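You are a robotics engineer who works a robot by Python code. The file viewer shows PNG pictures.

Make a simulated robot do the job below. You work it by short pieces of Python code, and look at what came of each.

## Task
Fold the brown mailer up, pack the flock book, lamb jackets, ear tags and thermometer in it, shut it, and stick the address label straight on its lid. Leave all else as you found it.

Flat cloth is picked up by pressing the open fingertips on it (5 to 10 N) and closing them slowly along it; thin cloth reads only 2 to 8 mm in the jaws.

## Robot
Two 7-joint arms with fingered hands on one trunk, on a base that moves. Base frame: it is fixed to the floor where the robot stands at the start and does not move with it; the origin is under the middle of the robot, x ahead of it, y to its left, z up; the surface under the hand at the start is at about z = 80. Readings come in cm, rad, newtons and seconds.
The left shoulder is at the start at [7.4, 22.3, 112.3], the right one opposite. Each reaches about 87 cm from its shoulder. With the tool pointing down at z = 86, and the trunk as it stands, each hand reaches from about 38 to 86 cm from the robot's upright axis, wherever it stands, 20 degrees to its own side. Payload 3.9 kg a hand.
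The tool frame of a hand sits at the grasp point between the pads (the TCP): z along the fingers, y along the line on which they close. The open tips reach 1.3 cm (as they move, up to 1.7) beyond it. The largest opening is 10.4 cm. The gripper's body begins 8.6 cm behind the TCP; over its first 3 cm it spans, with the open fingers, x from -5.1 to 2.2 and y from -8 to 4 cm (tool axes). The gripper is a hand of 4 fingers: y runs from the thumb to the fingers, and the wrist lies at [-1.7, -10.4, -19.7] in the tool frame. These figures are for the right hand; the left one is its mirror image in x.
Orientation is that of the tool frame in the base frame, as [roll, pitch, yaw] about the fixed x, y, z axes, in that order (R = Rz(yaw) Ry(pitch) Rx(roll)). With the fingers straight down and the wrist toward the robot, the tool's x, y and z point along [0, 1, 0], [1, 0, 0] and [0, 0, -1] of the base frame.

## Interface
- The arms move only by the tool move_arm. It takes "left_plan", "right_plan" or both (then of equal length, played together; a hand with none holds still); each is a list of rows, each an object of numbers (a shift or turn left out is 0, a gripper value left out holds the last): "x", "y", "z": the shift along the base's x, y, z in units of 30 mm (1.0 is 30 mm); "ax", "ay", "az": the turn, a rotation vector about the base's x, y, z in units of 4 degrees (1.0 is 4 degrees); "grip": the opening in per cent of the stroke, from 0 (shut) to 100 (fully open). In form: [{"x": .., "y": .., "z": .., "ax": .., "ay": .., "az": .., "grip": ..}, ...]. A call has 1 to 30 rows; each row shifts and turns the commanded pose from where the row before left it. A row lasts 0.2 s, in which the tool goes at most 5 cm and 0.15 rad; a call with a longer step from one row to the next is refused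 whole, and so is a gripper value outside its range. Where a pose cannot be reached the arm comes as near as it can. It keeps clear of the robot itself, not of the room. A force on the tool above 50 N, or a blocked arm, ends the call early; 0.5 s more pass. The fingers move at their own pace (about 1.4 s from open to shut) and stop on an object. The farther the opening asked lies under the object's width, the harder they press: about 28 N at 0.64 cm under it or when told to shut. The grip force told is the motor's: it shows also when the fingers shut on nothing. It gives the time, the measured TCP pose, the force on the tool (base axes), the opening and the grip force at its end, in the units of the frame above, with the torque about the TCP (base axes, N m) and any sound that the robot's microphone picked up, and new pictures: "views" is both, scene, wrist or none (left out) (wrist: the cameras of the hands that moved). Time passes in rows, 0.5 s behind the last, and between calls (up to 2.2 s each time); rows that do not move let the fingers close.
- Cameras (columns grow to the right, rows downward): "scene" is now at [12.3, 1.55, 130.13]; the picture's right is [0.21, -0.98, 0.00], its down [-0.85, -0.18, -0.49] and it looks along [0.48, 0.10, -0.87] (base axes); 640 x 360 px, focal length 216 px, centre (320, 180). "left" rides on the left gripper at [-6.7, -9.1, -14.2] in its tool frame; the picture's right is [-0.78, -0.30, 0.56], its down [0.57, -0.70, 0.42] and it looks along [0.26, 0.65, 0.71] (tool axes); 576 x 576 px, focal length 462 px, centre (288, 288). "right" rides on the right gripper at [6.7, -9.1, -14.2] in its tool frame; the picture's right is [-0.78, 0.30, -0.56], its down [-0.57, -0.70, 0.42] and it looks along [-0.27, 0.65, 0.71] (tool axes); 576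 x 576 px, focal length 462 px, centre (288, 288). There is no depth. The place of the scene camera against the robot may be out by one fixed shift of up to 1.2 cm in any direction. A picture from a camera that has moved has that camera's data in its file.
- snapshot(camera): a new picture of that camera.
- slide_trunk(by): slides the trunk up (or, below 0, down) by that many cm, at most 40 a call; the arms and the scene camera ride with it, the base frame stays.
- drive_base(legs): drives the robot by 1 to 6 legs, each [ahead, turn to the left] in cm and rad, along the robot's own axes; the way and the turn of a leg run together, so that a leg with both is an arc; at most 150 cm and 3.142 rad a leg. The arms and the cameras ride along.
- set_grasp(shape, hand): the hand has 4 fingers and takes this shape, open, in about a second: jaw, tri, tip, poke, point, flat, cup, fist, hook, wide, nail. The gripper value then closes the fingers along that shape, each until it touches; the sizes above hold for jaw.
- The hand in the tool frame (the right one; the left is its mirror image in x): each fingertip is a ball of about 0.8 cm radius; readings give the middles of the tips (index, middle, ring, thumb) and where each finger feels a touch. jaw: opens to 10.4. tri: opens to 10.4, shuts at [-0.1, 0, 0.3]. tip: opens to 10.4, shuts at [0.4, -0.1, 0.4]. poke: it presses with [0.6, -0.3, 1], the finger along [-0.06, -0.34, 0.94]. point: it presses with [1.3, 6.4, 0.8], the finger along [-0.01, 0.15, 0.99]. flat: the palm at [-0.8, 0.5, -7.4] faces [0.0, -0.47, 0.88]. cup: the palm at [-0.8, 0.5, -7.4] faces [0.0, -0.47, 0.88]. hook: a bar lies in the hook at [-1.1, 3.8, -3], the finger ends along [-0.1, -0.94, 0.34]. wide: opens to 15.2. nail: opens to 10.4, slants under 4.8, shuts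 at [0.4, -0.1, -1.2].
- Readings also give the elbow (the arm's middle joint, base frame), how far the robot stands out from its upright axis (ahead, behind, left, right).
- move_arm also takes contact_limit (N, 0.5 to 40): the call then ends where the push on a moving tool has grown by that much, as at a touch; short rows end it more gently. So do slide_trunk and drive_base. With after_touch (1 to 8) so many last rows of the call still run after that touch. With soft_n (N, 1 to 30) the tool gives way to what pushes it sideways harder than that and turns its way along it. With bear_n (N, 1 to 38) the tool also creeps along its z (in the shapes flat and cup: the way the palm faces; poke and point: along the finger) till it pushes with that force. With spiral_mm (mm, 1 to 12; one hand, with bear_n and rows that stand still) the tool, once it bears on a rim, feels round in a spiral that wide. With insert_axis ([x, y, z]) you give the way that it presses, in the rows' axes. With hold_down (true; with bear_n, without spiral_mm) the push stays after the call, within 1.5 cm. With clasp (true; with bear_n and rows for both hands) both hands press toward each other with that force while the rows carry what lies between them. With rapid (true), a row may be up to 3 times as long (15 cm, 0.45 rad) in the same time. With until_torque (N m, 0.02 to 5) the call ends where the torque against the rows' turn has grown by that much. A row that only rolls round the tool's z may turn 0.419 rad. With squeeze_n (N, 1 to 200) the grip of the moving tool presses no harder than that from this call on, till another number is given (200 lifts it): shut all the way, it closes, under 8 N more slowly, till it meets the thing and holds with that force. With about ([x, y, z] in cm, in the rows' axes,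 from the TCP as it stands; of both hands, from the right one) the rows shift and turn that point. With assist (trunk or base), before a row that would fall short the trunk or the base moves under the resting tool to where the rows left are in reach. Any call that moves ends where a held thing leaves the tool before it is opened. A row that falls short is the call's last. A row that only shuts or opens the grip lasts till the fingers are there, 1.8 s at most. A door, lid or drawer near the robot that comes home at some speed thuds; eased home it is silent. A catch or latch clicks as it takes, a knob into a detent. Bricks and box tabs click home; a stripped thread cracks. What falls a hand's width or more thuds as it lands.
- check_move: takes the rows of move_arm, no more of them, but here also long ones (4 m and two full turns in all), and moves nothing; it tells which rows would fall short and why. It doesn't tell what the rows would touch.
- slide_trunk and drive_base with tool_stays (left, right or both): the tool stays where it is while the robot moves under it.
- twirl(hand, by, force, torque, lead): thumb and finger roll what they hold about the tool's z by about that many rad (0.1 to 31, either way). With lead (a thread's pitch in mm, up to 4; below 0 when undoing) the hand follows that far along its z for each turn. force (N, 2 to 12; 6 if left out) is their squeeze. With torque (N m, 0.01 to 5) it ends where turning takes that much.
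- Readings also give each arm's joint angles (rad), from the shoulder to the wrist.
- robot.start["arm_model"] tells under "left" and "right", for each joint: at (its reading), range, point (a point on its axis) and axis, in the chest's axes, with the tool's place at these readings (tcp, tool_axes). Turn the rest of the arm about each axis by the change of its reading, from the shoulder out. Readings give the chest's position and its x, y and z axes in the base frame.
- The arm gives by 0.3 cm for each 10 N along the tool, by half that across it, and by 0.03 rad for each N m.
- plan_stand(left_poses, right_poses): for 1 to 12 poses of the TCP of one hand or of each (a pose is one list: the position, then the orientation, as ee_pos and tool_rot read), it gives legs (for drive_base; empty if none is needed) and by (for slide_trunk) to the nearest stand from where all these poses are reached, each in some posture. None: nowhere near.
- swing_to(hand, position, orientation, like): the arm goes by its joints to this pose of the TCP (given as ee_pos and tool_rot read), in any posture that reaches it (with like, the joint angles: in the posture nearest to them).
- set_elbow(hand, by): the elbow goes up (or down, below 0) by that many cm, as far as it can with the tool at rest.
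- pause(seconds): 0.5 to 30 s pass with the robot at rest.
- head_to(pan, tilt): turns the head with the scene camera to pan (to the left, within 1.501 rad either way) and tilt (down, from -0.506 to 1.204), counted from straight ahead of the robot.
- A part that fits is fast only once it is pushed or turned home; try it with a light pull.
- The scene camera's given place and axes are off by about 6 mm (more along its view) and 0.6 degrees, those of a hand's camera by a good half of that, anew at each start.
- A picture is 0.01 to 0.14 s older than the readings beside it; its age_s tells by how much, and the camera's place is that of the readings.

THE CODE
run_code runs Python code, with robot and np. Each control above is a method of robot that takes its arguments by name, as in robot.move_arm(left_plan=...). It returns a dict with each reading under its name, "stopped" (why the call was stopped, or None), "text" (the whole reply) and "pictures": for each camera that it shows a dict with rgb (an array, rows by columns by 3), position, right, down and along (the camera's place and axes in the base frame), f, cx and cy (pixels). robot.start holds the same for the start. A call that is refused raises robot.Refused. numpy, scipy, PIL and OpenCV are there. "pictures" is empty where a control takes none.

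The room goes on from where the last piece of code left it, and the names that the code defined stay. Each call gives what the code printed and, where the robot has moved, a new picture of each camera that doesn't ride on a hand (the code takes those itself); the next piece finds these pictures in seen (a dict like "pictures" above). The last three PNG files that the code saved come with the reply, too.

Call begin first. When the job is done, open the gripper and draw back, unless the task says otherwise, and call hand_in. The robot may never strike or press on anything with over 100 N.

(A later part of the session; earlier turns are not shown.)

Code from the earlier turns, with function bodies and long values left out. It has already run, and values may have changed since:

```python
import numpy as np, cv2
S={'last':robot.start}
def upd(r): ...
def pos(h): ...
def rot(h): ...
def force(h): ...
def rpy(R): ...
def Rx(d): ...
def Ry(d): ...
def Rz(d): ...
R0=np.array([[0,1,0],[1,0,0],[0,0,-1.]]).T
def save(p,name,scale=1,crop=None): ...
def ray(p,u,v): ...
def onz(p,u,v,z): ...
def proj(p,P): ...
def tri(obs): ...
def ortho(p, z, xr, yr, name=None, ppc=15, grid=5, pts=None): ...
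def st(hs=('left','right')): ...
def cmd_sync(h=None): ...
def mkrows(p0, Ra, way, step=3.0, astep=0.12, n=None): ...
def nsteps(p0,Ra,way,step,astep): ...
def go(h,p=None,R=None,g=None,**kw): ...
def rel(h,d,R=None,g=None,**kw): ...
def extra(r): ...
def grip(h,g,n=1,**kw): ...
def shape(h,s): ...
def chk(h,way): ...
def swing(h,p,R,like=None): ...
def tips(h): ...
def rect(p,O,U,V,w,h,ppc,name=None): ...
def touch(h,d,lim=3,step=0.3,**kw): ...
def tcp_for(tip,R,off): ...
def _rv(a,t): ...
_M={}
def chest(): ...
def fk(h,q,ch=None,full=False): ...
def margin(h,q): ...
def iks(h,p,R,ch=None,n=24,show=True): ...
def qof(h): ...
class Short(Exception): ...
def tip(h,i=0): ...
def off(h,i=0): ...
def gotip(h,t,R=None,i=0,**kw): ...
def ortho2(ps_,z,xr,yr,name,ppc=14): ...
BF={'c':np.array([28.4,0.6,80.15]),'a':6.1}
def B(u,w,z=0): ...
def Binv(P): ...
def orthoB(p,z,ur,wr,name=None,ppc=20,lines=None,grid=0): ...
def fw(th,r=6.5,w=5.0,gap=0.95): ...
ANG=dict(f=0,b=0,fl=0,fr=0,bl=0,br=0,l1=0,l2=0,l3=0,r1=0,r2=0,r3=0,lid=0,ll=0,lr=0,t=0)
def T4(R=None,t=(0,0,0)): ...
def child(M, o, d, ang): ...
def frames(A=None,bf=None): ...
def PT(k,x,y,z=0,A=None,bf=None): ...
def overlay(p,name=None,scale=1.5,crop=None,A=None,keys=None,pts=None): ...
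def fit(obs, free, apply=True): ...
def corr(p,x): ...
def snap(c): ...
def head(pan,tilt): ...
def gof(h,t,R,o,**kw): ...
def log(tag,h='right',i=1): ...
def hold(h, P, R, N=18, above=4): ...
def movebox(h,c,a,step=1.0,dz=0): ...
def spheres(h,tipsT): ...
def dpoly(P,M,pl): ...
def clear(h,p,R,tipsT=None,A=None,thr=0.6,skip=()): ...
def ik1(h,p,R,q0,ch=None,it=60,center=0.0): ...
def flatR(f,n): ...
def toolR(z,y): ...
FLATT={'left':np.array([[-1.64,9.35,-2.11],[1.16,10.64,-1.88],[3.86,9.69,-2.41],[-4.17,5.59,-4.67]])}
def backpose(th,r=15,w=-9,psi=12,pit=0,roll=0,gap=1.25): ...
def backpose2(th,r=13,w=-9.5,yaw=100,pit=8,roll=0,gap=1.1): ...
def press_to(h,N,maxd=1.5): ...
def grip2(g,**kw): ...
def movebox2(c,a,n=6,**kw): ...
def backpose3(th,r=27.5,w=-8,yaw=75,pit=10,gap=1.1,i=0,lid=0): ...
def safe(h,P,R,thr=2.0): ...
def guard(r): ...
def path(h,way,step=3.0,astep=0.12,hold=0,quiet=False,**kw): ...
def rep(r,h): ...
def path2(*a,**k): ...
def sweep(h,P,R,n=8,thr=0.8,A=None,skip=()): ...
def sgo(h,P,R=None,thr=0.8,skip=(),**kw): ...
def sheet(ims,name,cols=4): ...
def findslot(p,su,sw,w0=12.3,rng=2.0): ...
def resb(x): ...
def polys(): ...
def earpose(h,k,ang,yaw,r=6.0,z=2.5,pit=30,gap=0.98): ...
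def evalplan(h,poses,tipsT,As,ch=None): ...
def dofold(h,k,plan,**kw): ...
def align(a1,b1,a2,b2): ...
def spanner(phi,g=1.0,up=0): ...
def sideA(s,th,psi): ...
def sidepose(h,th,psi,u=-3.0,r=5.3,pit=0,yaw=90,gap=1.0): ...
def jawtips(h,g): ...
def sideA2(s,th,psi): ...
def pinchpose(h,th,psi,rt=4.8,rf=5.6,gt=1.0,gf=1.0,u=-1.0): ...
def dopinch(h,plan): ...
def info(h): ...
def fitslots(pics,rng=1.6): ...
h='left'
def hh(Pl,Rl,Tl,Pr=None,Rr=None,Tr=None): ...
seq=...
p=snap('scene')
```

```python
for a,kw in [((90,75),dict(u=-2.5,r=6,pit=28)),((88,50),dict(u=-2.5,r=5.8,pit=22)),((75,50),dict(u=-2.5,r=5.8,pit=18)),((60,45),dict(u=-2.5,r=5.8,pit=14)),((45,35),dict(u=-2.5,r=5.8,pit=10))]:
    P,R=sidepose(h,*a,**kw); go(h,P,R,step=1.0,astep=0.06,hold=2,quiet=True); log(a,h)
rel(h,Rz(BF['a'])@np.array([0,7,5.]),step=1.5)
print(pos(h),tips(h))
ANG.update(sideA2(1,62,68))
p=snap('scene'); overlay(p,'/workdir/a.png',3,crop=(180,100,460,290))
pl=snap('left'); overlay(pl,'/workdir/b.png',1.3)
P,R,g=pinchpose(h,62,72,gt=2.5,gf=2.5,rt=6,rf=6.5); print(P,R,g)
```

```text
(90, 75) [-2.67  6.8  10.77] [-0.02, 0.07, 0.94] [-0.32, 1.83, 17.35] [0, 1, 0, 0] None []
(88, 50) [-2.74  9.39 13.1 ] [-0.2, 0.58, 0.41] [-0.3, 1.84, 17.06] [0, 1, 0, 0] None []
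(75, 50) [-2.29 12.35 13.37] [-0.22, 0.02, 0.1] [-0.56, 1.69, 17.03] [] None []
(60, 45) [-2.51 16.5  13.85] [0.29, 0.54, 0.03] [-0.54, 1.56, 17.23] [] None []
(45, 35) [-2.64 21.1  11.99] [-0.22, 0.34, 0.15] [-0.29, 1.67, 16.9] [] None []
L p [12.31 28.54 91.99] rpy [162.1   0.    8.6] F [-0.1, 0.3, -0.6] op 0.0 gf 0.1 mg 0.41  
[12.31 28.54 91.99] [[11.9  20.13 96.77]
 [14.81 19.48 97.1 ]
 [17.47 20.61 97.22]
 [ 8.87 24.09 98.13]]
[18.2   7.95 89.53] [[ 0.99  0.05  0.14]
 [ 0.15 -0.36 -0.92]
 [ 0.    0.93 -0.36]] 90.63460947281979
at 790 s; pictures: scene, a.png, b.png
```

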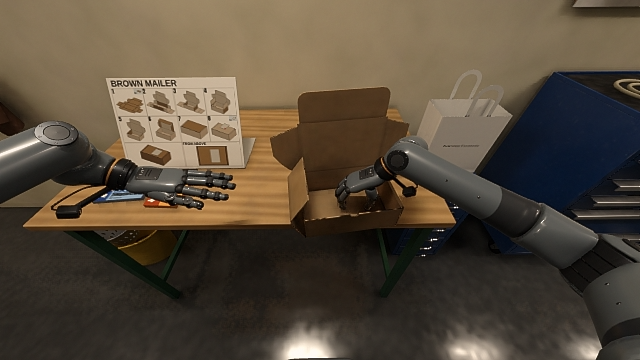

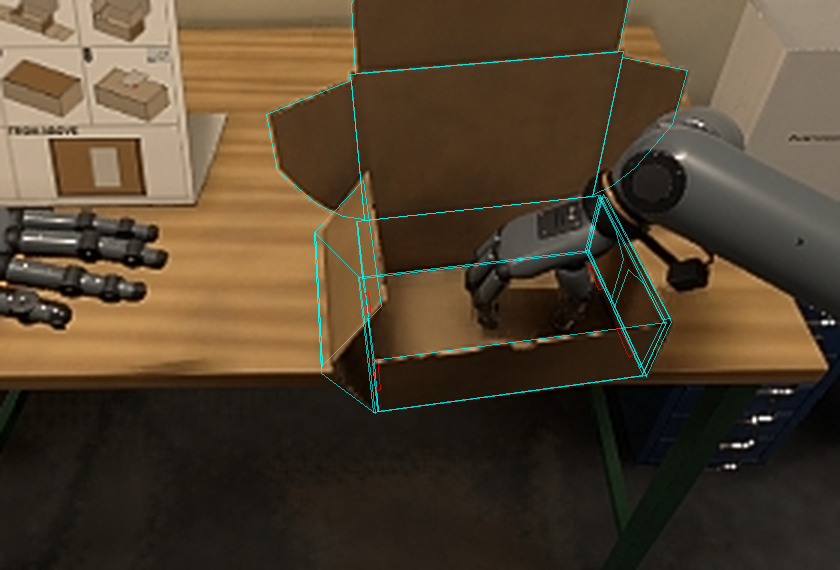

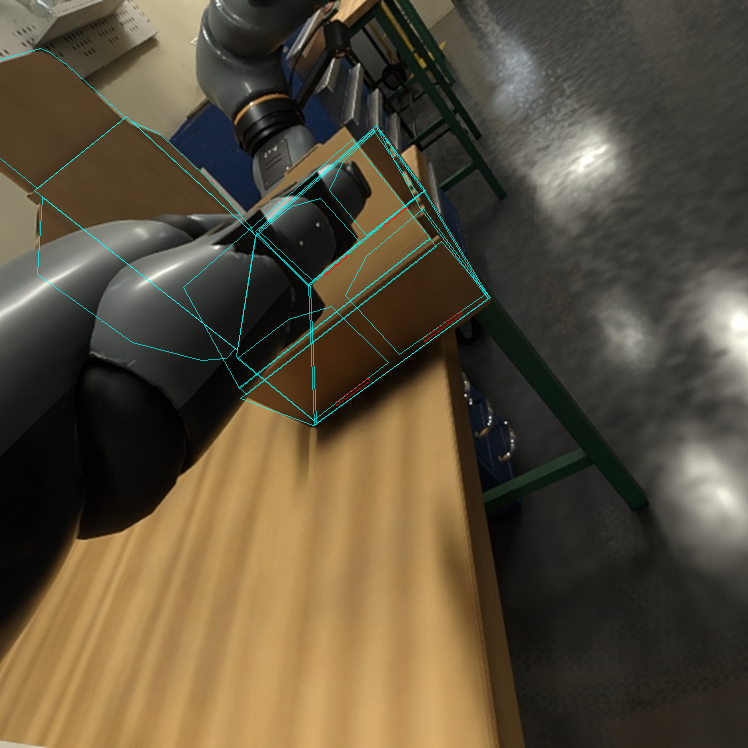

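```python
h='left'
PP=[((64,68),dict(rt=5.5,rf=6.2)),((78,74),dict(rt=5.3,rf=6)),((90,85),{}),((90,95),{}),((90,105),{}),((90,115),{}),((90,125),{}),((90,135),dict(rf=5.5)),((90,145),dict(rf=5.4)),((90,155),dict(rf=5.4,rt=4.6,gt=0.9)),((90,164),dict(rf=5.3,rt=4.3,gt=0.9)),((90,172),dict(rf=5.2,rt=4,gt=0.9))]
P1,R1,g1=pinchpose(h,63,72,gt=2.5,gf=2.5,rt=6,rf=6.5)
P0=P1+Rz(BF['a'])@np.array([0,8,1.0])
q=qof(h)
for (P,R,g),A in [((P0,R1,g1),sideA2(1,64,70)),((P1,R1,g1),sideA2(1,64,70))]+[(pinchpose(h,*a,**kw),sideA2(1,*a)) for a,kw in PP]:
    q,e=ik1(h,P,R,q,center=0.3); pts=fk(h,q,None,True)[2]
    print(np.round(P,1),'g%.0f'%g,q,'e %.3f m %.2f'%(e,margin(h,q)),'elb',pts[3],'wr',pts[5],hh(P,R,jawtips(h,g)),clear(h,P,R,jawtips(h,g),A,thr=0.4))
```

```text
[17.  15.7 90.6] g91 [ 0.09  0.43  0.17  1.69  2.23 -1.45 -1.33] e 0.000 m 0.56 elb [-19.62  34.91  87.92] wr [15.43 37.85 88.34] (19.9, 'midT', 'idxP') 
[18.2  7.8 89.6] g91 [ 0.12  0.31  0.05  1.72  2.1  -1.34 -1.34] e 0.000 m 0.67 elb [-18.57  31.27  86.67] wr [16.61 29.94 87.34] (12.5, 'idxT', 'idxK') 
[18.4  6.6 89.2] g75 [ 0.12  0.28  0.04  1.69  2.11 -1.34 -1.38] e 0.000 m 0.67 elb [-18.37  30.29  86.41] wr [16.8  28.68 86.07] (11.4, 'midT', 'idxP') midT/l3:-0.1 idxT/l3:-0.0 thT/l1:0.1 ringT/l3:0.2
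[18.8  4.2 89. ] g73 [ 0.17  0.42 -0.11  1.86  1.88 -1.17 -1.16] e 0.000 m 0.66 elb [-17.05  33.61  87.96] wr [17.16 26.26 92.35] (7.8, 'idxT', 'idxK') midT/l3:-0.1 idxT/l3:-0.0 thT/l1:0.1 ringT/l3:0.2
[19.   2.4 87.9] g70 [ 0.28  0.56 -0.3   1.95  1.66 -1.07 -0.92] e 0.000 m 0.57 elb [-14.13  36.55  90.56] wr [17.69 22.73 97.  ] (4.7, 'midT', 'idxP') midT/l3:-0.1 idxT/l3:-0.0 thT/l1:0.1 ringT/l3:0.2
[19.   2.3 87.4] g66 [ 0.34  0.63 -0.38  1.97  1.59 -1.05 -0.81] e 0.000 m 0.54 elb [-12.66  37.88  92.15] wr [17.88 21.46 98.72] (3.8, 'midT', 'idxP') midT/l3:-0.1 idxT/l3:-0.0 thT/l1:0.0 ringT/l3:0.2 thT/fl:0.4
[19.1  2.2 86.9] g61 [ 0.41  0.7  -0.47  1.99  1.52 -1.04 -0.7 ] e 0.000 m 0.53 elb [-11.    38.94  93.97] wr [ 18.1   20.01 100.33] (3.2, 'midT', 'idxP') midT/l3:-0.1 idxT/l3:-0.1 thT/l1:0.0 ringT/l3:0.2 thT/fl:0.4
[19.   2.2 86.4] g56 [ 0.5   0.76 -0.57  1.99  1.47 -1.05 -0.6 ] e 0.000 m 0.52 elb [-9.15 39.7  96.03] wr [ 18.34  18.36 101.83] (3.0, 'midT', 'idxP') midT/l3:-0.1 idxT/l3:-0.1 thT/l1:0.0 ringT/l3:0.2 thT/fl:0.4
[19.   2.4 85.9] g51 [ 0.61  0.8  -0.68  1.99  1.42 -1.06 -0.49] e 0.000 m 0.52 elb [-7.13 40.11 98.36] wr [ 18.62  16.48 103.19] (2.8, 'midD', 'idxP') midT/l3:-0.1 idxT/l3:-0.1 thT/l1:-0.0 ringT/l3:0.2 thT/fl:0.3
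[19.   2.6 85.5] g44 [ 0.72  0.84 -0.8   1.99  1.39 -1.08 -0.4 ] e 0.000 m 0.53 elb [ -5.17  40.18 100.82] wr [ 18.9   14.62 104.3 ] (2.5, 'midD', 'idxP') midT/l3:-0.1 idxT/l3:-0.1 thT/l1:-0.0 ringT/l3:0.2 thT/fl:0.3
[19.   2.9 85.1] g38 [ 0.85  0.87 -0.93  1.97  1.38 -1.11 -0.32] e 0.000 m 0.54 elb [ -3.14  39.78 103.49] wr [ 19.21  12.54 105.24] (2.6, 'midD', 'idxP') idxT/l3:-0.1 midT/l3:-0.1 thT/l1:-0.0 ringT/l3:0.2 thT/fl:0.3
[18.9  3.2 84.7] g30 [ 0.97  0.87 -1.05  1.95  1.39 -1.13 -0.26] e 0.000 m 0.56 elb [ -1.48  39.1  105.87] wr [ 19.48  10.72 105.69] (2.5, 'midP', 'idxP') thT/l1:-0.1 idxT/l3:-0.1 midT/l3:-0.1 ringT/l3:0.1 thT/fl:0.2 thD/l1:0.3 thD/l2:0.4
[18.9  3.5 84.4] g23 [ 1.03  0.89 -1.12  1.94  1.41 -1.12 -0.24] e 0.000 m 0.57 elb [ -0.87  38.97 107.28] wr [ 19.55  10.25 105.64] (2.7, 'midP', 'idxP') thT/l1:-0.1 idxT/l3:-0.1 midT/l3:-0.1 ringT/l3:0.1 thT/fl:0.2 thD/l1:0.3
[18.8  3.9 84.1] g16 [ 1.06  0.91 -1.15  1.95  1.42 -1.1  -0.23] e 0.000 m 0.57 elb [ -0.79  39.15 107.98] wr [ 19.53  10.42 105.45] (3.1, 'midP', 'idxP') thT/l1:-0.1 idxT/l3:-0.1 midT/l3:-0.1 ringT/l3:0.1 thT/fl:0.2 thD/l1:0.3
at 790 s; pictures: none, as the robot has not moved
```

```python
shape(h,'jaw')
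go(h,P0,R1,g=g1,step=2)
go(h,P1,R1,step=1.0,contact_limit=4); log('at',h)
dopinch(h,PP[:4])
ANG.update(sideA2(1,90,95))
p=snap('scene'); overlay(p,'/workdir/a.png',3,crop=(180,100,460,290))
pl=snap('left'); overlay(pl,'/workdir/b.png',1.3)
```

```text
left jaw [[-1.2, 6.0, 0.23], [1.15, 6.27, 0.32], [3.44, 6.24, -0.17], [-1.04, -5.15, 0.4]] ['right_touch: [[1.54, 3.68, 1.21], -, -, [0.38, -3.96, 1.29]]']
L p [17.25 15.64 90.74] rpy [111.7  -0.3   8.2] F [0.2, 0.4, -0.3] op 9.28 gf 0.0 mg 0.34  
L p [18.07  7.82 89.87] rpy [112.4   0.1   8.5] F [0.2, 0.4, 0.1] op 9.28 gf 0.0 mg 0.46  
at [-0.03 13.65 14.67] [0.2, 0.4, 0.1] [0.2, 1.9, 17.8] [] None []
(64, 68) [ 0.13 12.97 13.12] [-0.12, 0.36, 0.53] [0.0, 1.61, 16.87] [] None []
     thumb [-1.   16.27  4.19] op 7.74 gf 0.1 []
(78, 74) [-0.06  9.25 12.34] [-0.44, -0.23, 0.5] [-0.28, 1.89, 17.33] [0, 1, 0, 0] None []
     thumb [-1.17 14.85  4.91] op 7.55 gf 0.1 []
(90, 85) [ 0.22  6.77 10.17] [0.11, 0.28, 0.86] [0.2, 1.7, 17.12] [0, 1, 0, 0] None []
     thumb [-1.   13.82  4.83] op 7.4 gf 0.0 []
(90, 95) [0.2  6.71 9.12] [0.47, -0.27, 1.67] [0.13, 2.18, 17.56] [1, 1, 0, 0] None []
     thumb [-0.95 14.1   4.81] op 6.7 gf 0.0 []
at 803 s; pictures: scene, a.png, b.png
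```

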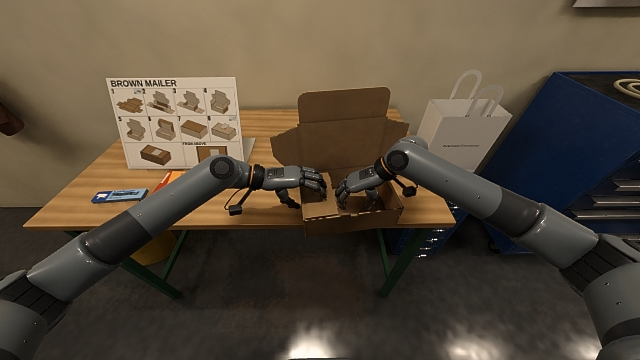

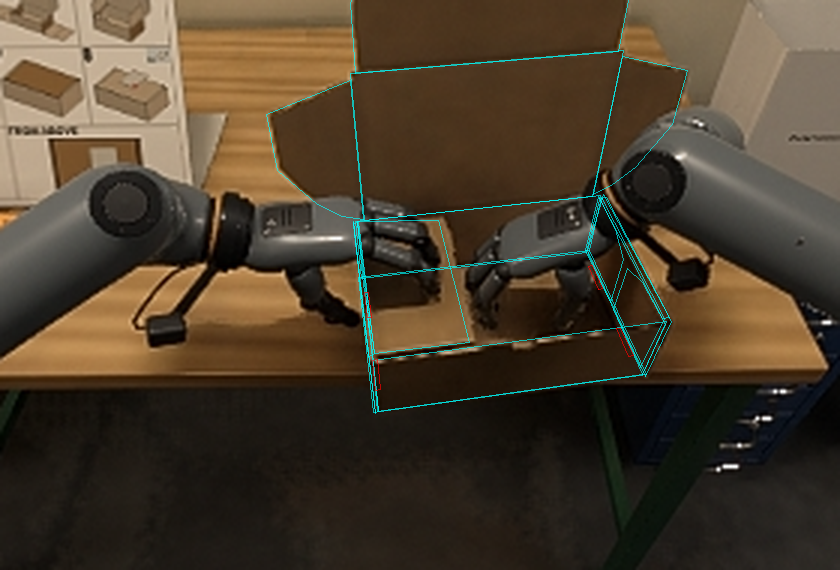

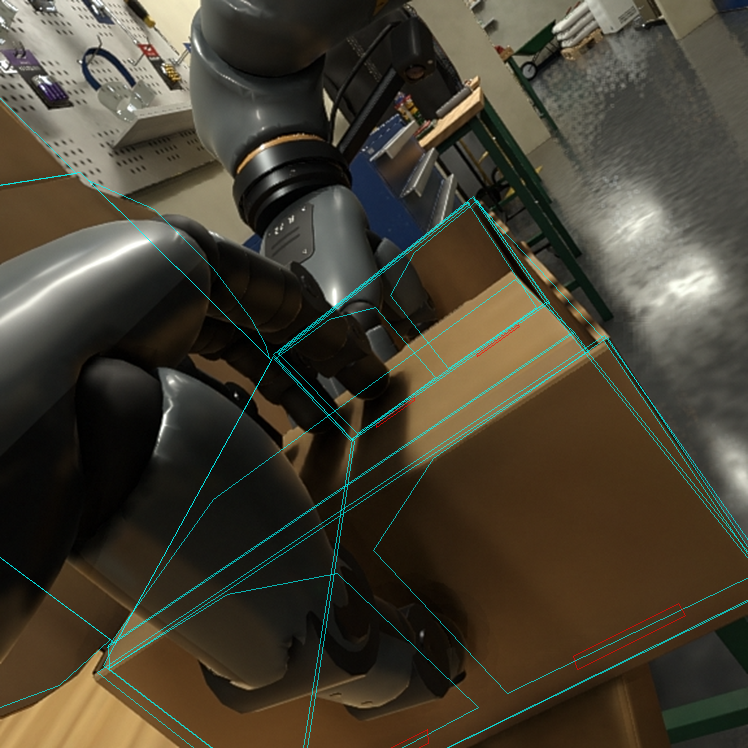

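```python
dopinch(h,PP[4:9])
ANG.update(sideA2(1,90,145))
p=snap('scene'); overlay(p,'/workdir/a.png',3,crop=(180,100,460,290))
pr=snap('right'); overlay(pr,'/workdir/b.png',1.3)
```

```text
(90, 105) [-0.09  6.6   8.18] [0.7, -0.14, 1.44] [0.16, 1.9, 17.17] [0, 1, 0, 0] None []
     thumb [-1.24 13.94  4.8 ] op 6.24 gf 0.1 []
(90, 115) [0.16 6.77 6.74] [-0.57, -0.67, 1.38] [0.1, 2.01, 17.19] [1, 1, 0, 0] None []
     thumb [-0.93 13.9   4.55] op 5.91 gf 0.1 []
(90, 125) [0.19 7.01 6.14] [0.98, 1.13, 0.24] [-0.5, 1.3, 17.48] [0, 1, 1, 1] None []
     thumb [-0.92 13.53  5.  ] op 4.93 gf 0.9 []
(90, 135) [-0.12  7.95  5.05] [2.02, -0.08, 2.01] [-0.39, 2.13, 17.37] [0, 1, 1, 1] None []
     thumb [-1.35 13.65  4.79] op 4.24 gf 1.0 []
(90, 145) [0.18 8.22 4.56] [-2.3, 0.35, 1.67] [0.2, 1.54, 17.26] [0, 1, 0, 1] None []
     thumb [-0.93 13.58  4.91] op 3.7 gf 1.0 []
at 811 s; pictures: scene, a.png, b.png
```

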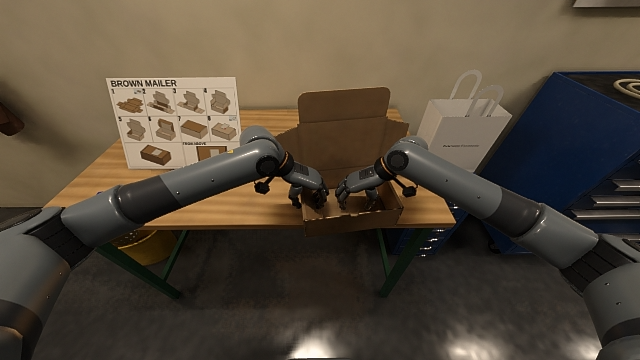

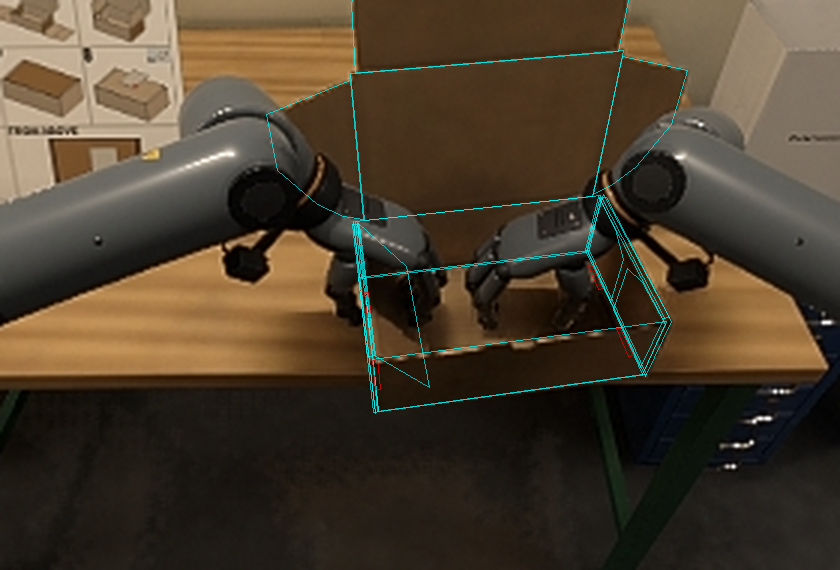

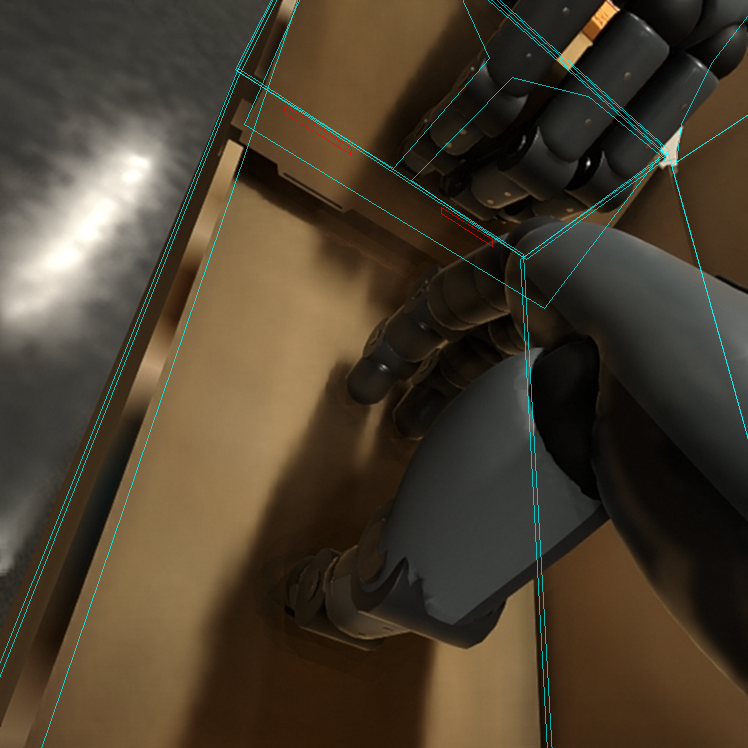

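```python
dopinch(h,PP[9:])
info(h)
ANG.update(sideA2(1,90,172))
pr=snap('right'); overlay(pr,'/workdir/b.png',1.3,keys=['base'])
```

```text
(90, 155) [0.21 9.14 3.87] [-0.8, 3.37, 3.33] [0.05, 1.59, 16.91] [0, 1, 0, 1] None []
     thumb [-0.89 13.49  4.52] op 3.01 gf 1.3 []
(90, 164) [0.12 9.71 3.54] [0.59, 0.82, 5.02] [0.2, 1.79, 17.27] [1, 1, 1, 1] None []
     thumb [-0.8  13.46  4.48] op 2.49 gf 6.3 []
(90, 172) [0.11 9.96 3.68] [3.55, -2.42, 10.35] [0.58, 1.75, 16.93] [1, 1, 1, 1] None []
     thumb [-0.87 13.42  4.46] op 2.26 gf 26.4 []
   mid [0.11 9.96 3.68] th [-0.87 13.42  4.46] F [ 3.15 -2.92 10.35] op 2.26 gf 26.4 []
at 815 s; pictures: scene, b.png
```

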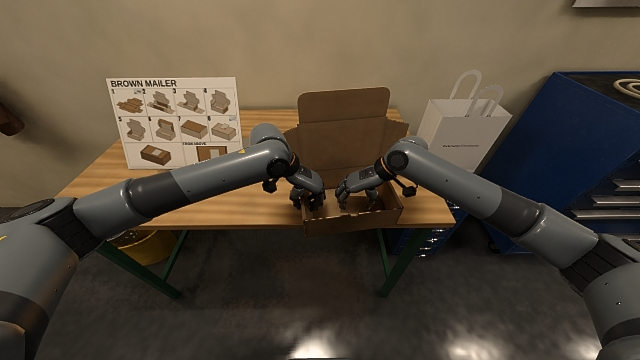

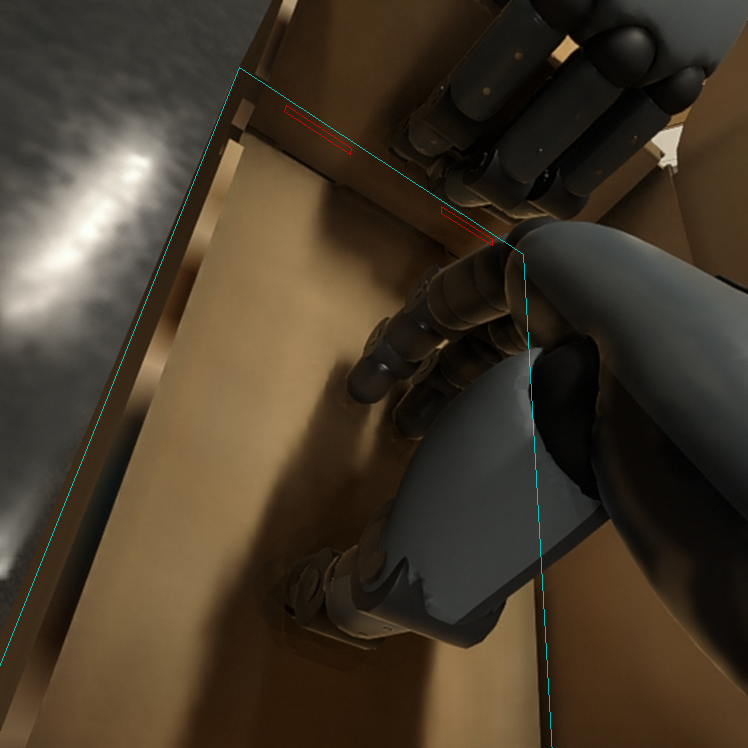

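```python
for i in range(3):
    rel(h,[0,0,0.25],hold=3,quiet=True); info(h)
pr=snap('right'); overlay(pr,'/workdir/b.png',1.3,keys=['base'])
```

```text
mid [ 0.2  10.21  3.49] th [-1.01 13.4   4.41] F [ 2.37 -1.35  6.06] op 2.19 gf 24.1 []
   mid [ 0.17 10.31  3.69] th [-0.9  13.46  4.46] F [ 2.41 -1.03  2.95] op 2.03 gf 18.0 []
   mid [-0.   10.26  3.69] th [-1.01 13.49  4.47] F [ 2.06 -1.27  0.22] op 1.8 gf 9.9 []
at 820 s; pictures: scene, b.png
```

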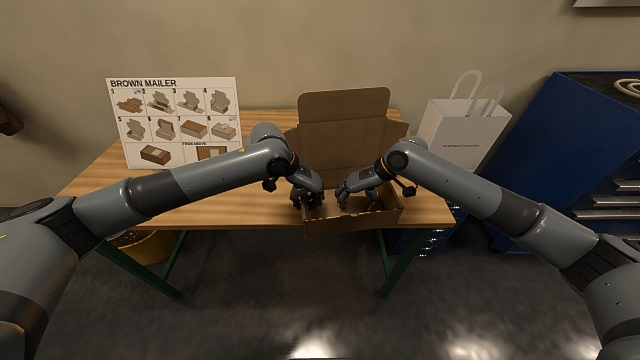

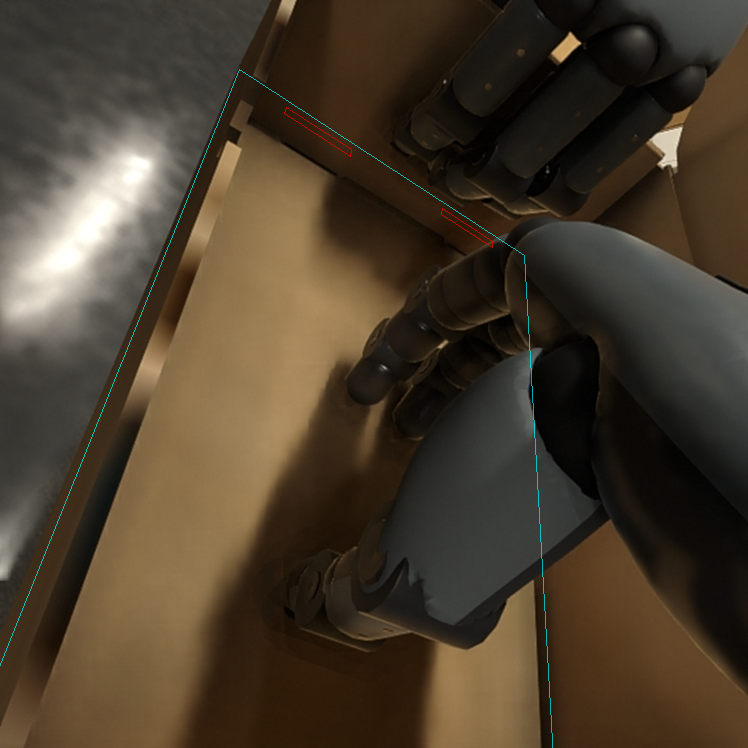

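```python
rel(h,Rz(BF['a'])@np.array([0,0.2,0]),g=0,hold=6,quiet=True,squeeze_n=200); info(h)
pr=snap('right'); overlay(pr,'/workdir/b.png',1.3,keys=['base'])
```

```text
mid [-0.07 11.44  3.68] th [-1.17 13.39  4.38] F [1.43 2.2  0.06] op 1.15 gf 28.2 []
at 822 s; pictures: scene, b.png
```

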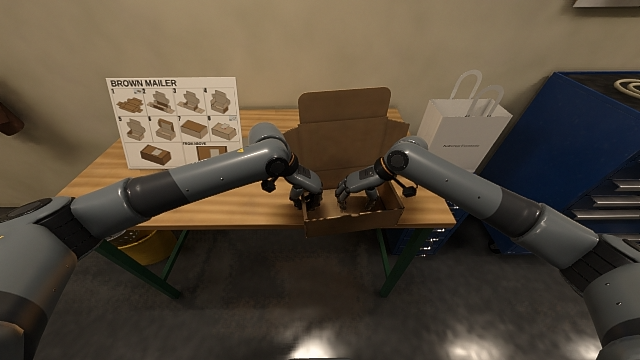

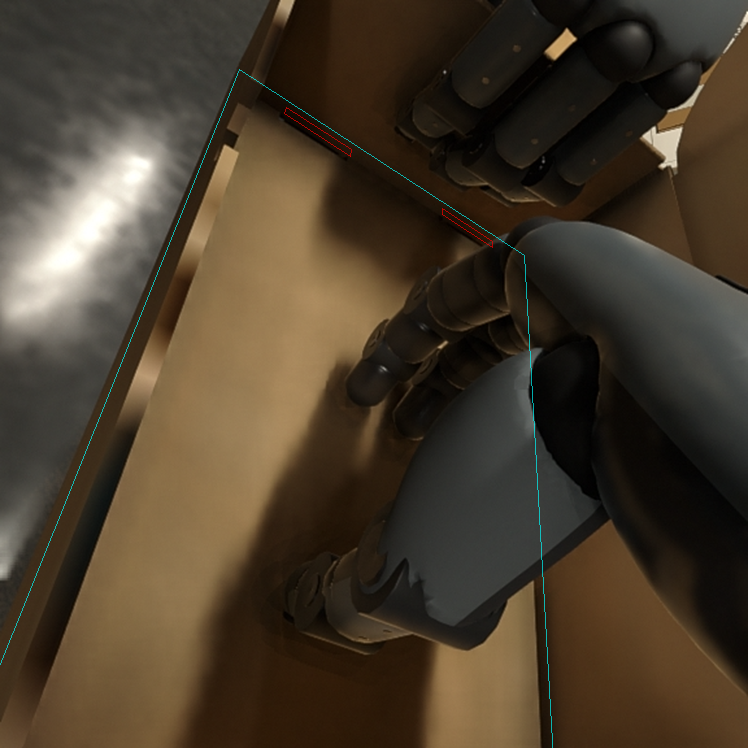

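```python
rel(h,[0,0,-0.3],hold=3,quiet=True); info(h)
pr=snap('right'); save(pr,'/workdir/a.png',3,crop=(170,30,430,240))
try:
    grip(h,28)
except Short as e: print('short',S['last']['stopped'])
info(h)
pr=snap('right'); save(pr,'/workdir/b.png',3,crop=(170,30,430,240))
```

```text
mid [-0.08 11.43  3.65] th [-1.18 13.39  4.35] F [2.57 1.6  2.05] op 1.14 gf 27.8 []
L p [18.48  4.04 84.27] rpy [-168.3   -0.2    8.8] F [0.94, 0.31, 0.47] op 2.75 gf 0.1 mg 0.56  heard: click, click
   mid [-0.18 10.17  3.24] th [-1.28 14.6   4.33] F [0.98 0.17 0.47] op 2.75 gf 0.1 ['heard: click, click']
at 824 s; pictures: scene, a.png, b.png
```

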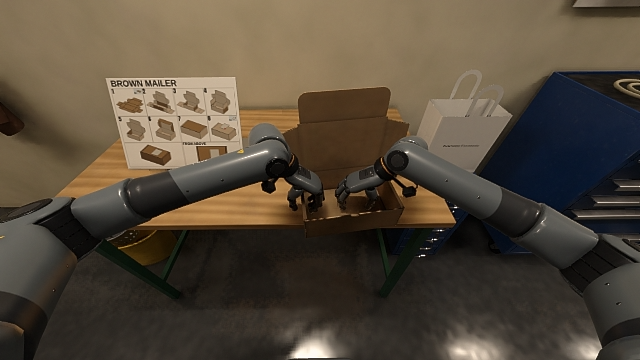

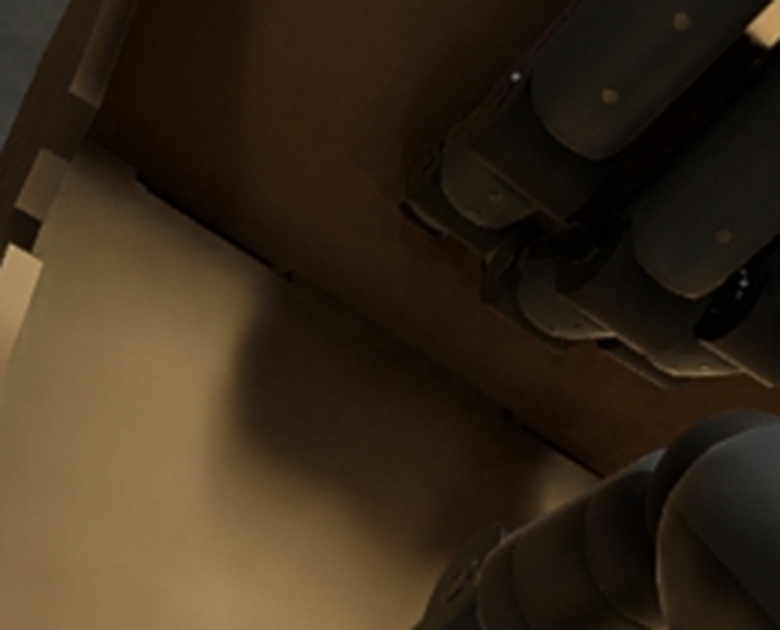

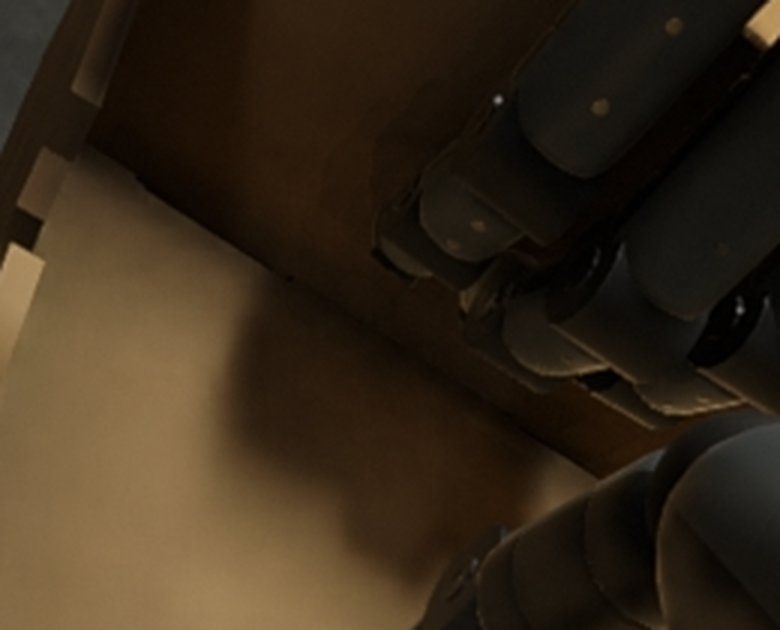

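```python
ANG.update(l1=89,l2=91,l3=90)
def wallR(h): return Rz(BF['a']+(90 if h=='right' else -90))@R0
try: rel('right',[0,0,1.2],step=0.5)
except Short as e: print('short',S['last']['stopped'])
P=B(-1.2,-3.5,11.0); sgo('right',P,None,g=35,step=2,thr=0.3)
P=B(-1.5,-12.5,11.0); sgo('right',P,wallR('right'),step=2,thr=0.3)
pics=[snap('left'),snap('right')]
overlay(pics[1],'/workdir/b.png',1.3)
p=snap('scene'); overlay(p,'/workdir/a.png',3,crop=(180,80,460,270))
```

```text
R p [ 21.19 -11.55  81.59] rpy [179.8   0.3 173.9] F [0.3, 0.3, 0.3] op 5.59 gf 0.0 mg 0.63  
R p [ 20.87 -11.38  91.46] rpy [179.8   0.5 173.9] F [0.3, -0.1, -0.7] op 3.57 gf 0.1 mg 0.54  
R p [ 22.09 -20.41  91.02] rpy [ 179.9    0.1 -171.7] F [0.1, 0.8, 0.3] op 3.58 gf 0.0 mg 0.52
at 828 s; pictures: scene, b.png, a.png
```

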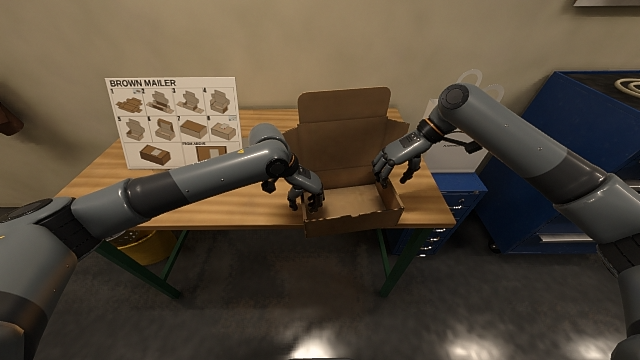

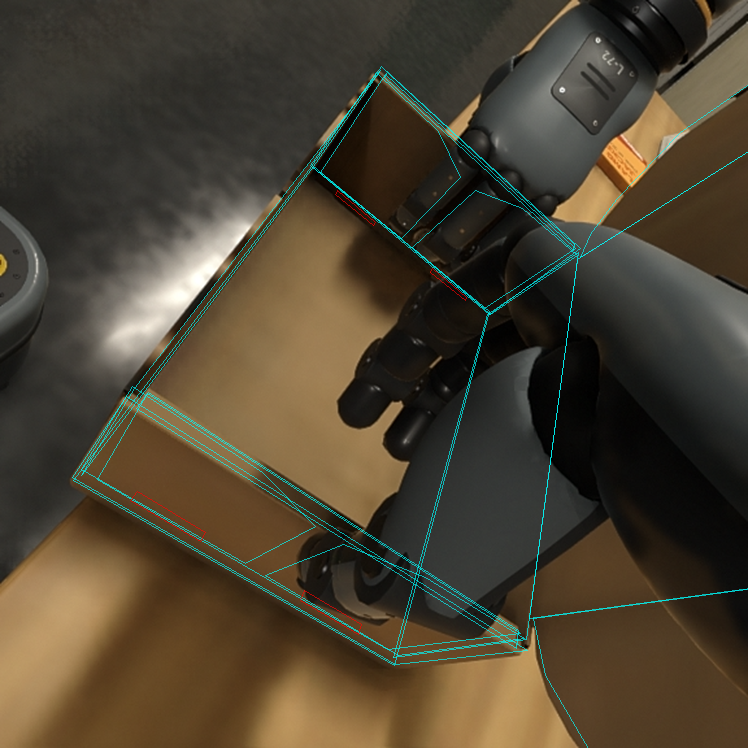

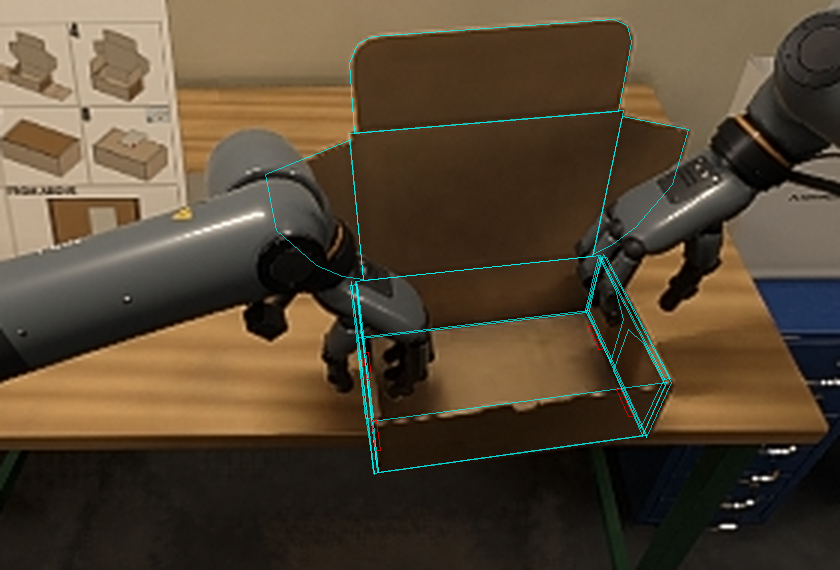

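```python
go('right',B(-1.5,-12.5,5.0),wallR('right'),step=1.0,contact_limit=4)
go('left',B(-1.5,12.5,5.0),wallR('left'),step=0.6,astep=0.06,contact_limit=4)
r=upd(robot.move_arm(left_plan=[{'grip':0.}]*3,right_plan=[{'grip':0.}]*3,squeeze_n=12)); rep(r,'left');rep(r,'right')
```

```text
R p [ 21.74 -20.51  85.07] rpy [ 179.9    0.  -171.3] F [0.4, -0.1, 0.9] op 3.58 gf 0.1 mg 0.60  
L p [17.98  4.33 85.14] rpy [-179.9    0.2    8.4] F [0.2, 0.3, -0.1] op 2.86 gf 0.0 mg 0.48  
L p [17.99  4.33 85.13] rpy [-179.9    0.1    8.3] F [-0.13, -0.62, 0.26] op 0.57 gf 11.8 mg 0.48 imrT 
R p [ 21.73 -20.49  85.07] rpy [ 179.9    0.  -171.1] F [-0.05, 0.65, 0.11] op 0.38 gf 12.1 mg 0.59 imrT
at 835 s; pictures: scene
```

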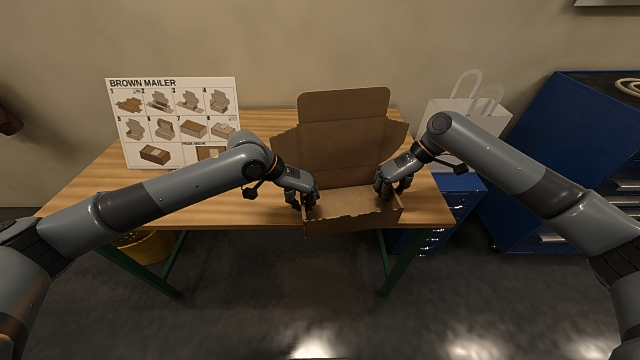

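```python
movebox2((30,-6),0.0,n=10)
try: grip2(35,squeeze_n=200)
except Short: print('short')
path2([(pos('left')+[0,0,9],rot('left'))],[(pos('right')+[0,0,9],rot('right'))],step=1.5)
pl=snap('left');pr=snap('right')
overlay(pl,'/workdir/b.png',1.3);overlay(pr,'/workdir/c.png',1.3)
p=snap('scene'); overlay(p,'/workdir/a.png',3,crop=(180,60,460,250))
```

```text
L p [28.29  6.65 85.32] rpy [179.9   0.2  -0.4] F [0.08, -2.65, 0.13] op 0.62 gf 12.0 mg 0.78 imrT 
R p [ 28.26 -18.46  85.16] rpy [-180.    -0.4 -179.7] F [-0.54, 2.18, 0.88] op 0.27 gf 11.8 mg 0.62 imrT 
L p [28.18  6.62 85.29] rpy [179.9   0.2  -0.3] F [0.06, -1.05, -0.23] op 3.47 gf 0.1 mg 0.78  
R p [ 28.27 -18.5   85.13] rpy [-179.9   -0.4 -179.9] F [-0.17, 0.76, 0.23] op 3.49 gf 0.2 mg 0.62  
L p [28.06  6.64 94.16] rpy [179.9   0.1  -0.3] F [0.5, 0.1, 0.3] op 3.47 gf 0.0 mg 0.67  
R p [ 28.21 -18.64  94.11] rpy [-179.8   -0.3 -179.9] F [-0.8, -0.4, 0.0] op 3.49 gf 0.1 mg 0.51
at 843 s; pictures: scene, b.png, c.png, a.png
```

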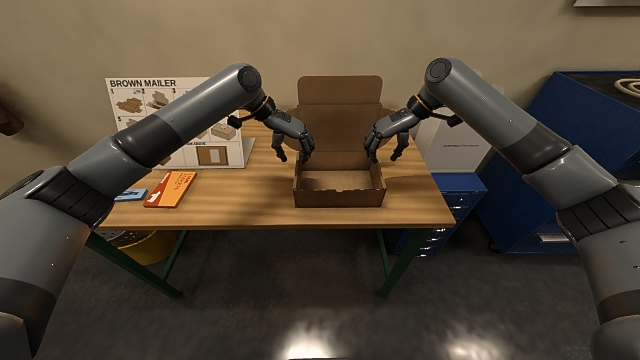

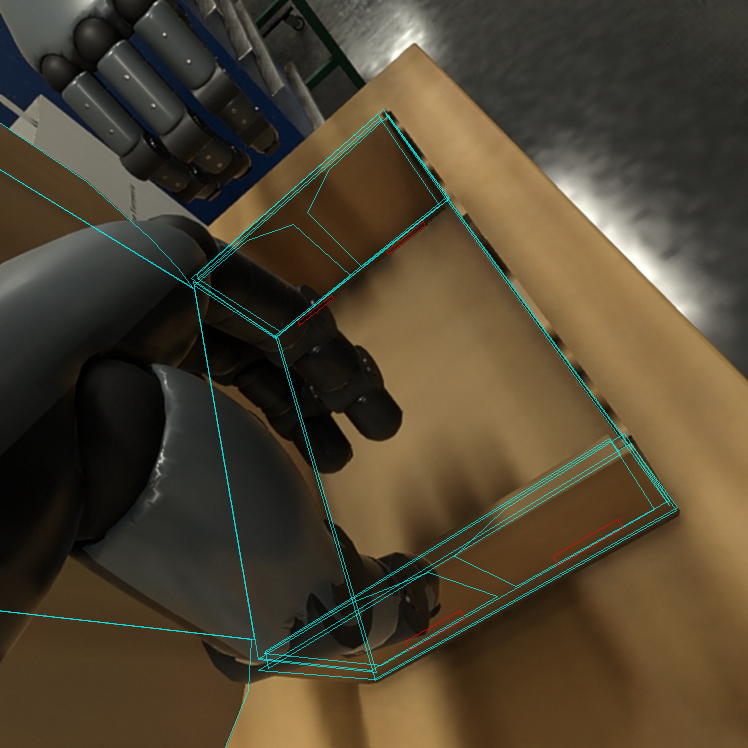

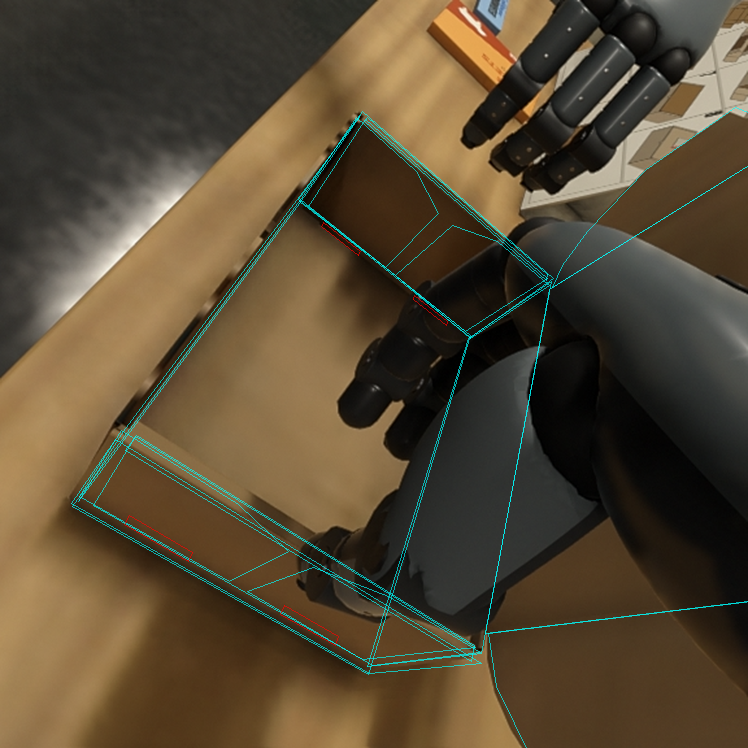

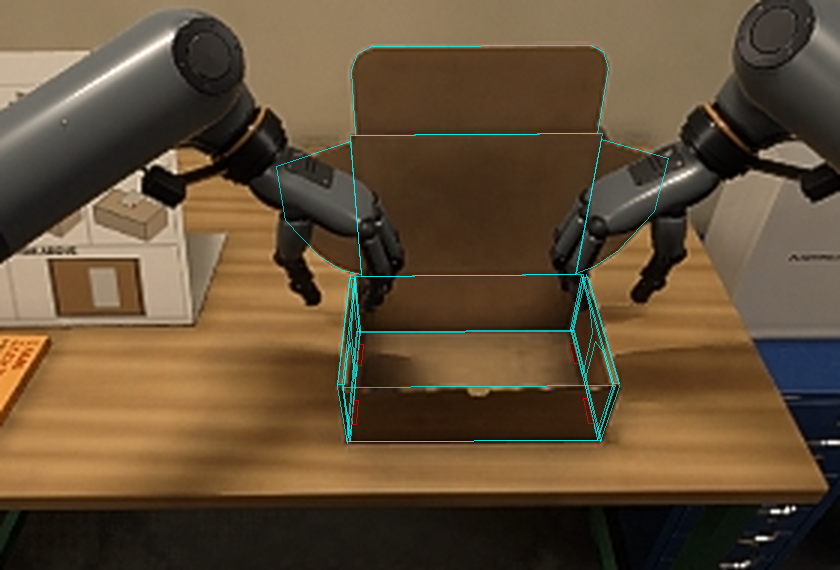

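```python
print(S['last']['text'])
print(robot.start['text'][:1500])
for h in ('left',):
    print(_M[h]['lo'],_M[h]['hi']); print(fk(h,qof(h),None,True)[2])
```

```text
time: 842.7
left_ee_pos: [28.06, 6.64, 94.16]
left_tool_rot: [3.14, 0.002, -0.005]
left_contact_force: [0.5, 0.1, 0.3]
left_wrist_torque: [-0.01, -0.01, 0.01]
left_opening: 3.47
left_gripper_force: 0.0
left_shape: jaw
left_fingertips: [[-0.86, 2.61, 0.42], [1.12, 2.58, 0.4], [3.2, 2.66, -0.1], [0.04, -2.61, 0.32]]
left_joint angles: [1.096, 0.803, -0.799, 1.55, 1.745, -1.337, -0.73]
left_elbow: [1.13, 36.98, 108.18]
right_ee_pos: [28.21, -18.64, 94.11]
right_tool_rot: [-3.138, -0.006, -3.14]
right_contact_force: [-0.8, -0.4, 0.0]
right_wrist_torque: [-0.02, -0.02, -0.01]
right_opening: 3.49
right_gripper_force: 0.1
right_shape: jaw
right_fingertips: [[0.9, 2.67, 0.4], [-1.17, 2.6, 0.36], [-3.22, 2.59, 0.16], [0.08, -2.66, 0.3]]
right_joint angles: [0.934, 0.949, -0.597, 1.525, 1.791, -1.494, -0.916]
right_elbow: [-2.64, -41.07, 107.54]
left joints allow a turn about the tool's z of: [1.396, -4.014]
right joints allow a turn about the tool's z of: [3.665, -2.094]
trunk travel left (down, up): [-58.8, 35.2]
robot x, y, heading: [-32.25, 0.19, 0.008]
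stands out: [66.8, 23.5, 44.4, 49.0]
chest position: [-31.97, 0.07, 113.57]
chest axes: [[1.0, 0.0046, 0.0001], [-0.0046, 1.0, -0.0001], [-0.0001, 0.0001, 1.0]]
head pan, tilt: [0.002, 0.798]
time: 0.0
left_ee_pos: [45.32, 40.34, 107.87]
left_tool_rot: [3.141, 0.0, 1.571]
left_contact_force: [-0.1, 0.5, 0.2]
left_wrist_torque: [-0.03, 0.03, 0.02]
left_opening: 10.38
left_gripper_force: 0.1
left_shape: jaw
left_fingertips: [[-1.15, 5.93, 0.21], [1.21, 6.07, 0.34], [3.55, 5.96, 0.0], [-0.04, -6.07, 0.12]]
left_joint angles: [0.213, 1.028, 0.522, 2.278, 1.168, -1.904, 0.433]
left_elbow: [14.71, 47.32, 99.71]
right_ee_pos: [50.53, -1.32, 109.0]
right_tool_rot: [3.141, -0.001, 1.573]
right_contact_force: [0.1, -0.7, 0.8]
right_wrist_torque: [-0.02, 0.01, 0.01]
right_opening: 10.38
right_gripper_force: 0.1
right_shape: jaw
right_fingertips: [[1.16, 5.93, 0.34], [-1.1, 6.05, 0.38], [-3.45, 5.93, 0.05], [0.02, -6.05, 0.06]]
right_joint angles: [1.574, 0.932, -0.934, 1.843, -1.906, 1.681, -1.963]
right_elbow: [33.91, -35.38, 120.52]
trunk travel left (down, up): [-57.5, 36.5]
robot x, y, heading: [0.08, -0.02, 0.006]
stands out: [58.2, 23.5, 55.3, 42.5]
chest position: [0.05, -0.06, 112.28]
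chest axes: [[1.0, 0.0, -0.0002], [0.0, 1.0, -0.0001], [0.0002, 0.0001, 1.0]]
head pan, tilt: [0.208, 1.061]
[-1.15 -0.4  -2.57  0.03 -2.86 -2.01 -3.  ] [2.97 2.57 2.57 2.51 2.86 2.01 3.  ]
[[-25.06  15.44 113.58]
 [-23.26  22.07 114.65]
 [-16.53  27.12 112.57]
 [  1.07  36.73 108.47]
 [ 10.39  30.64 110.48]
 [ 29.94  17.18 113.82]
 [ 29.92  13.86 109.43]]
at 843 s; pictures: none, as the robot has not moved
```

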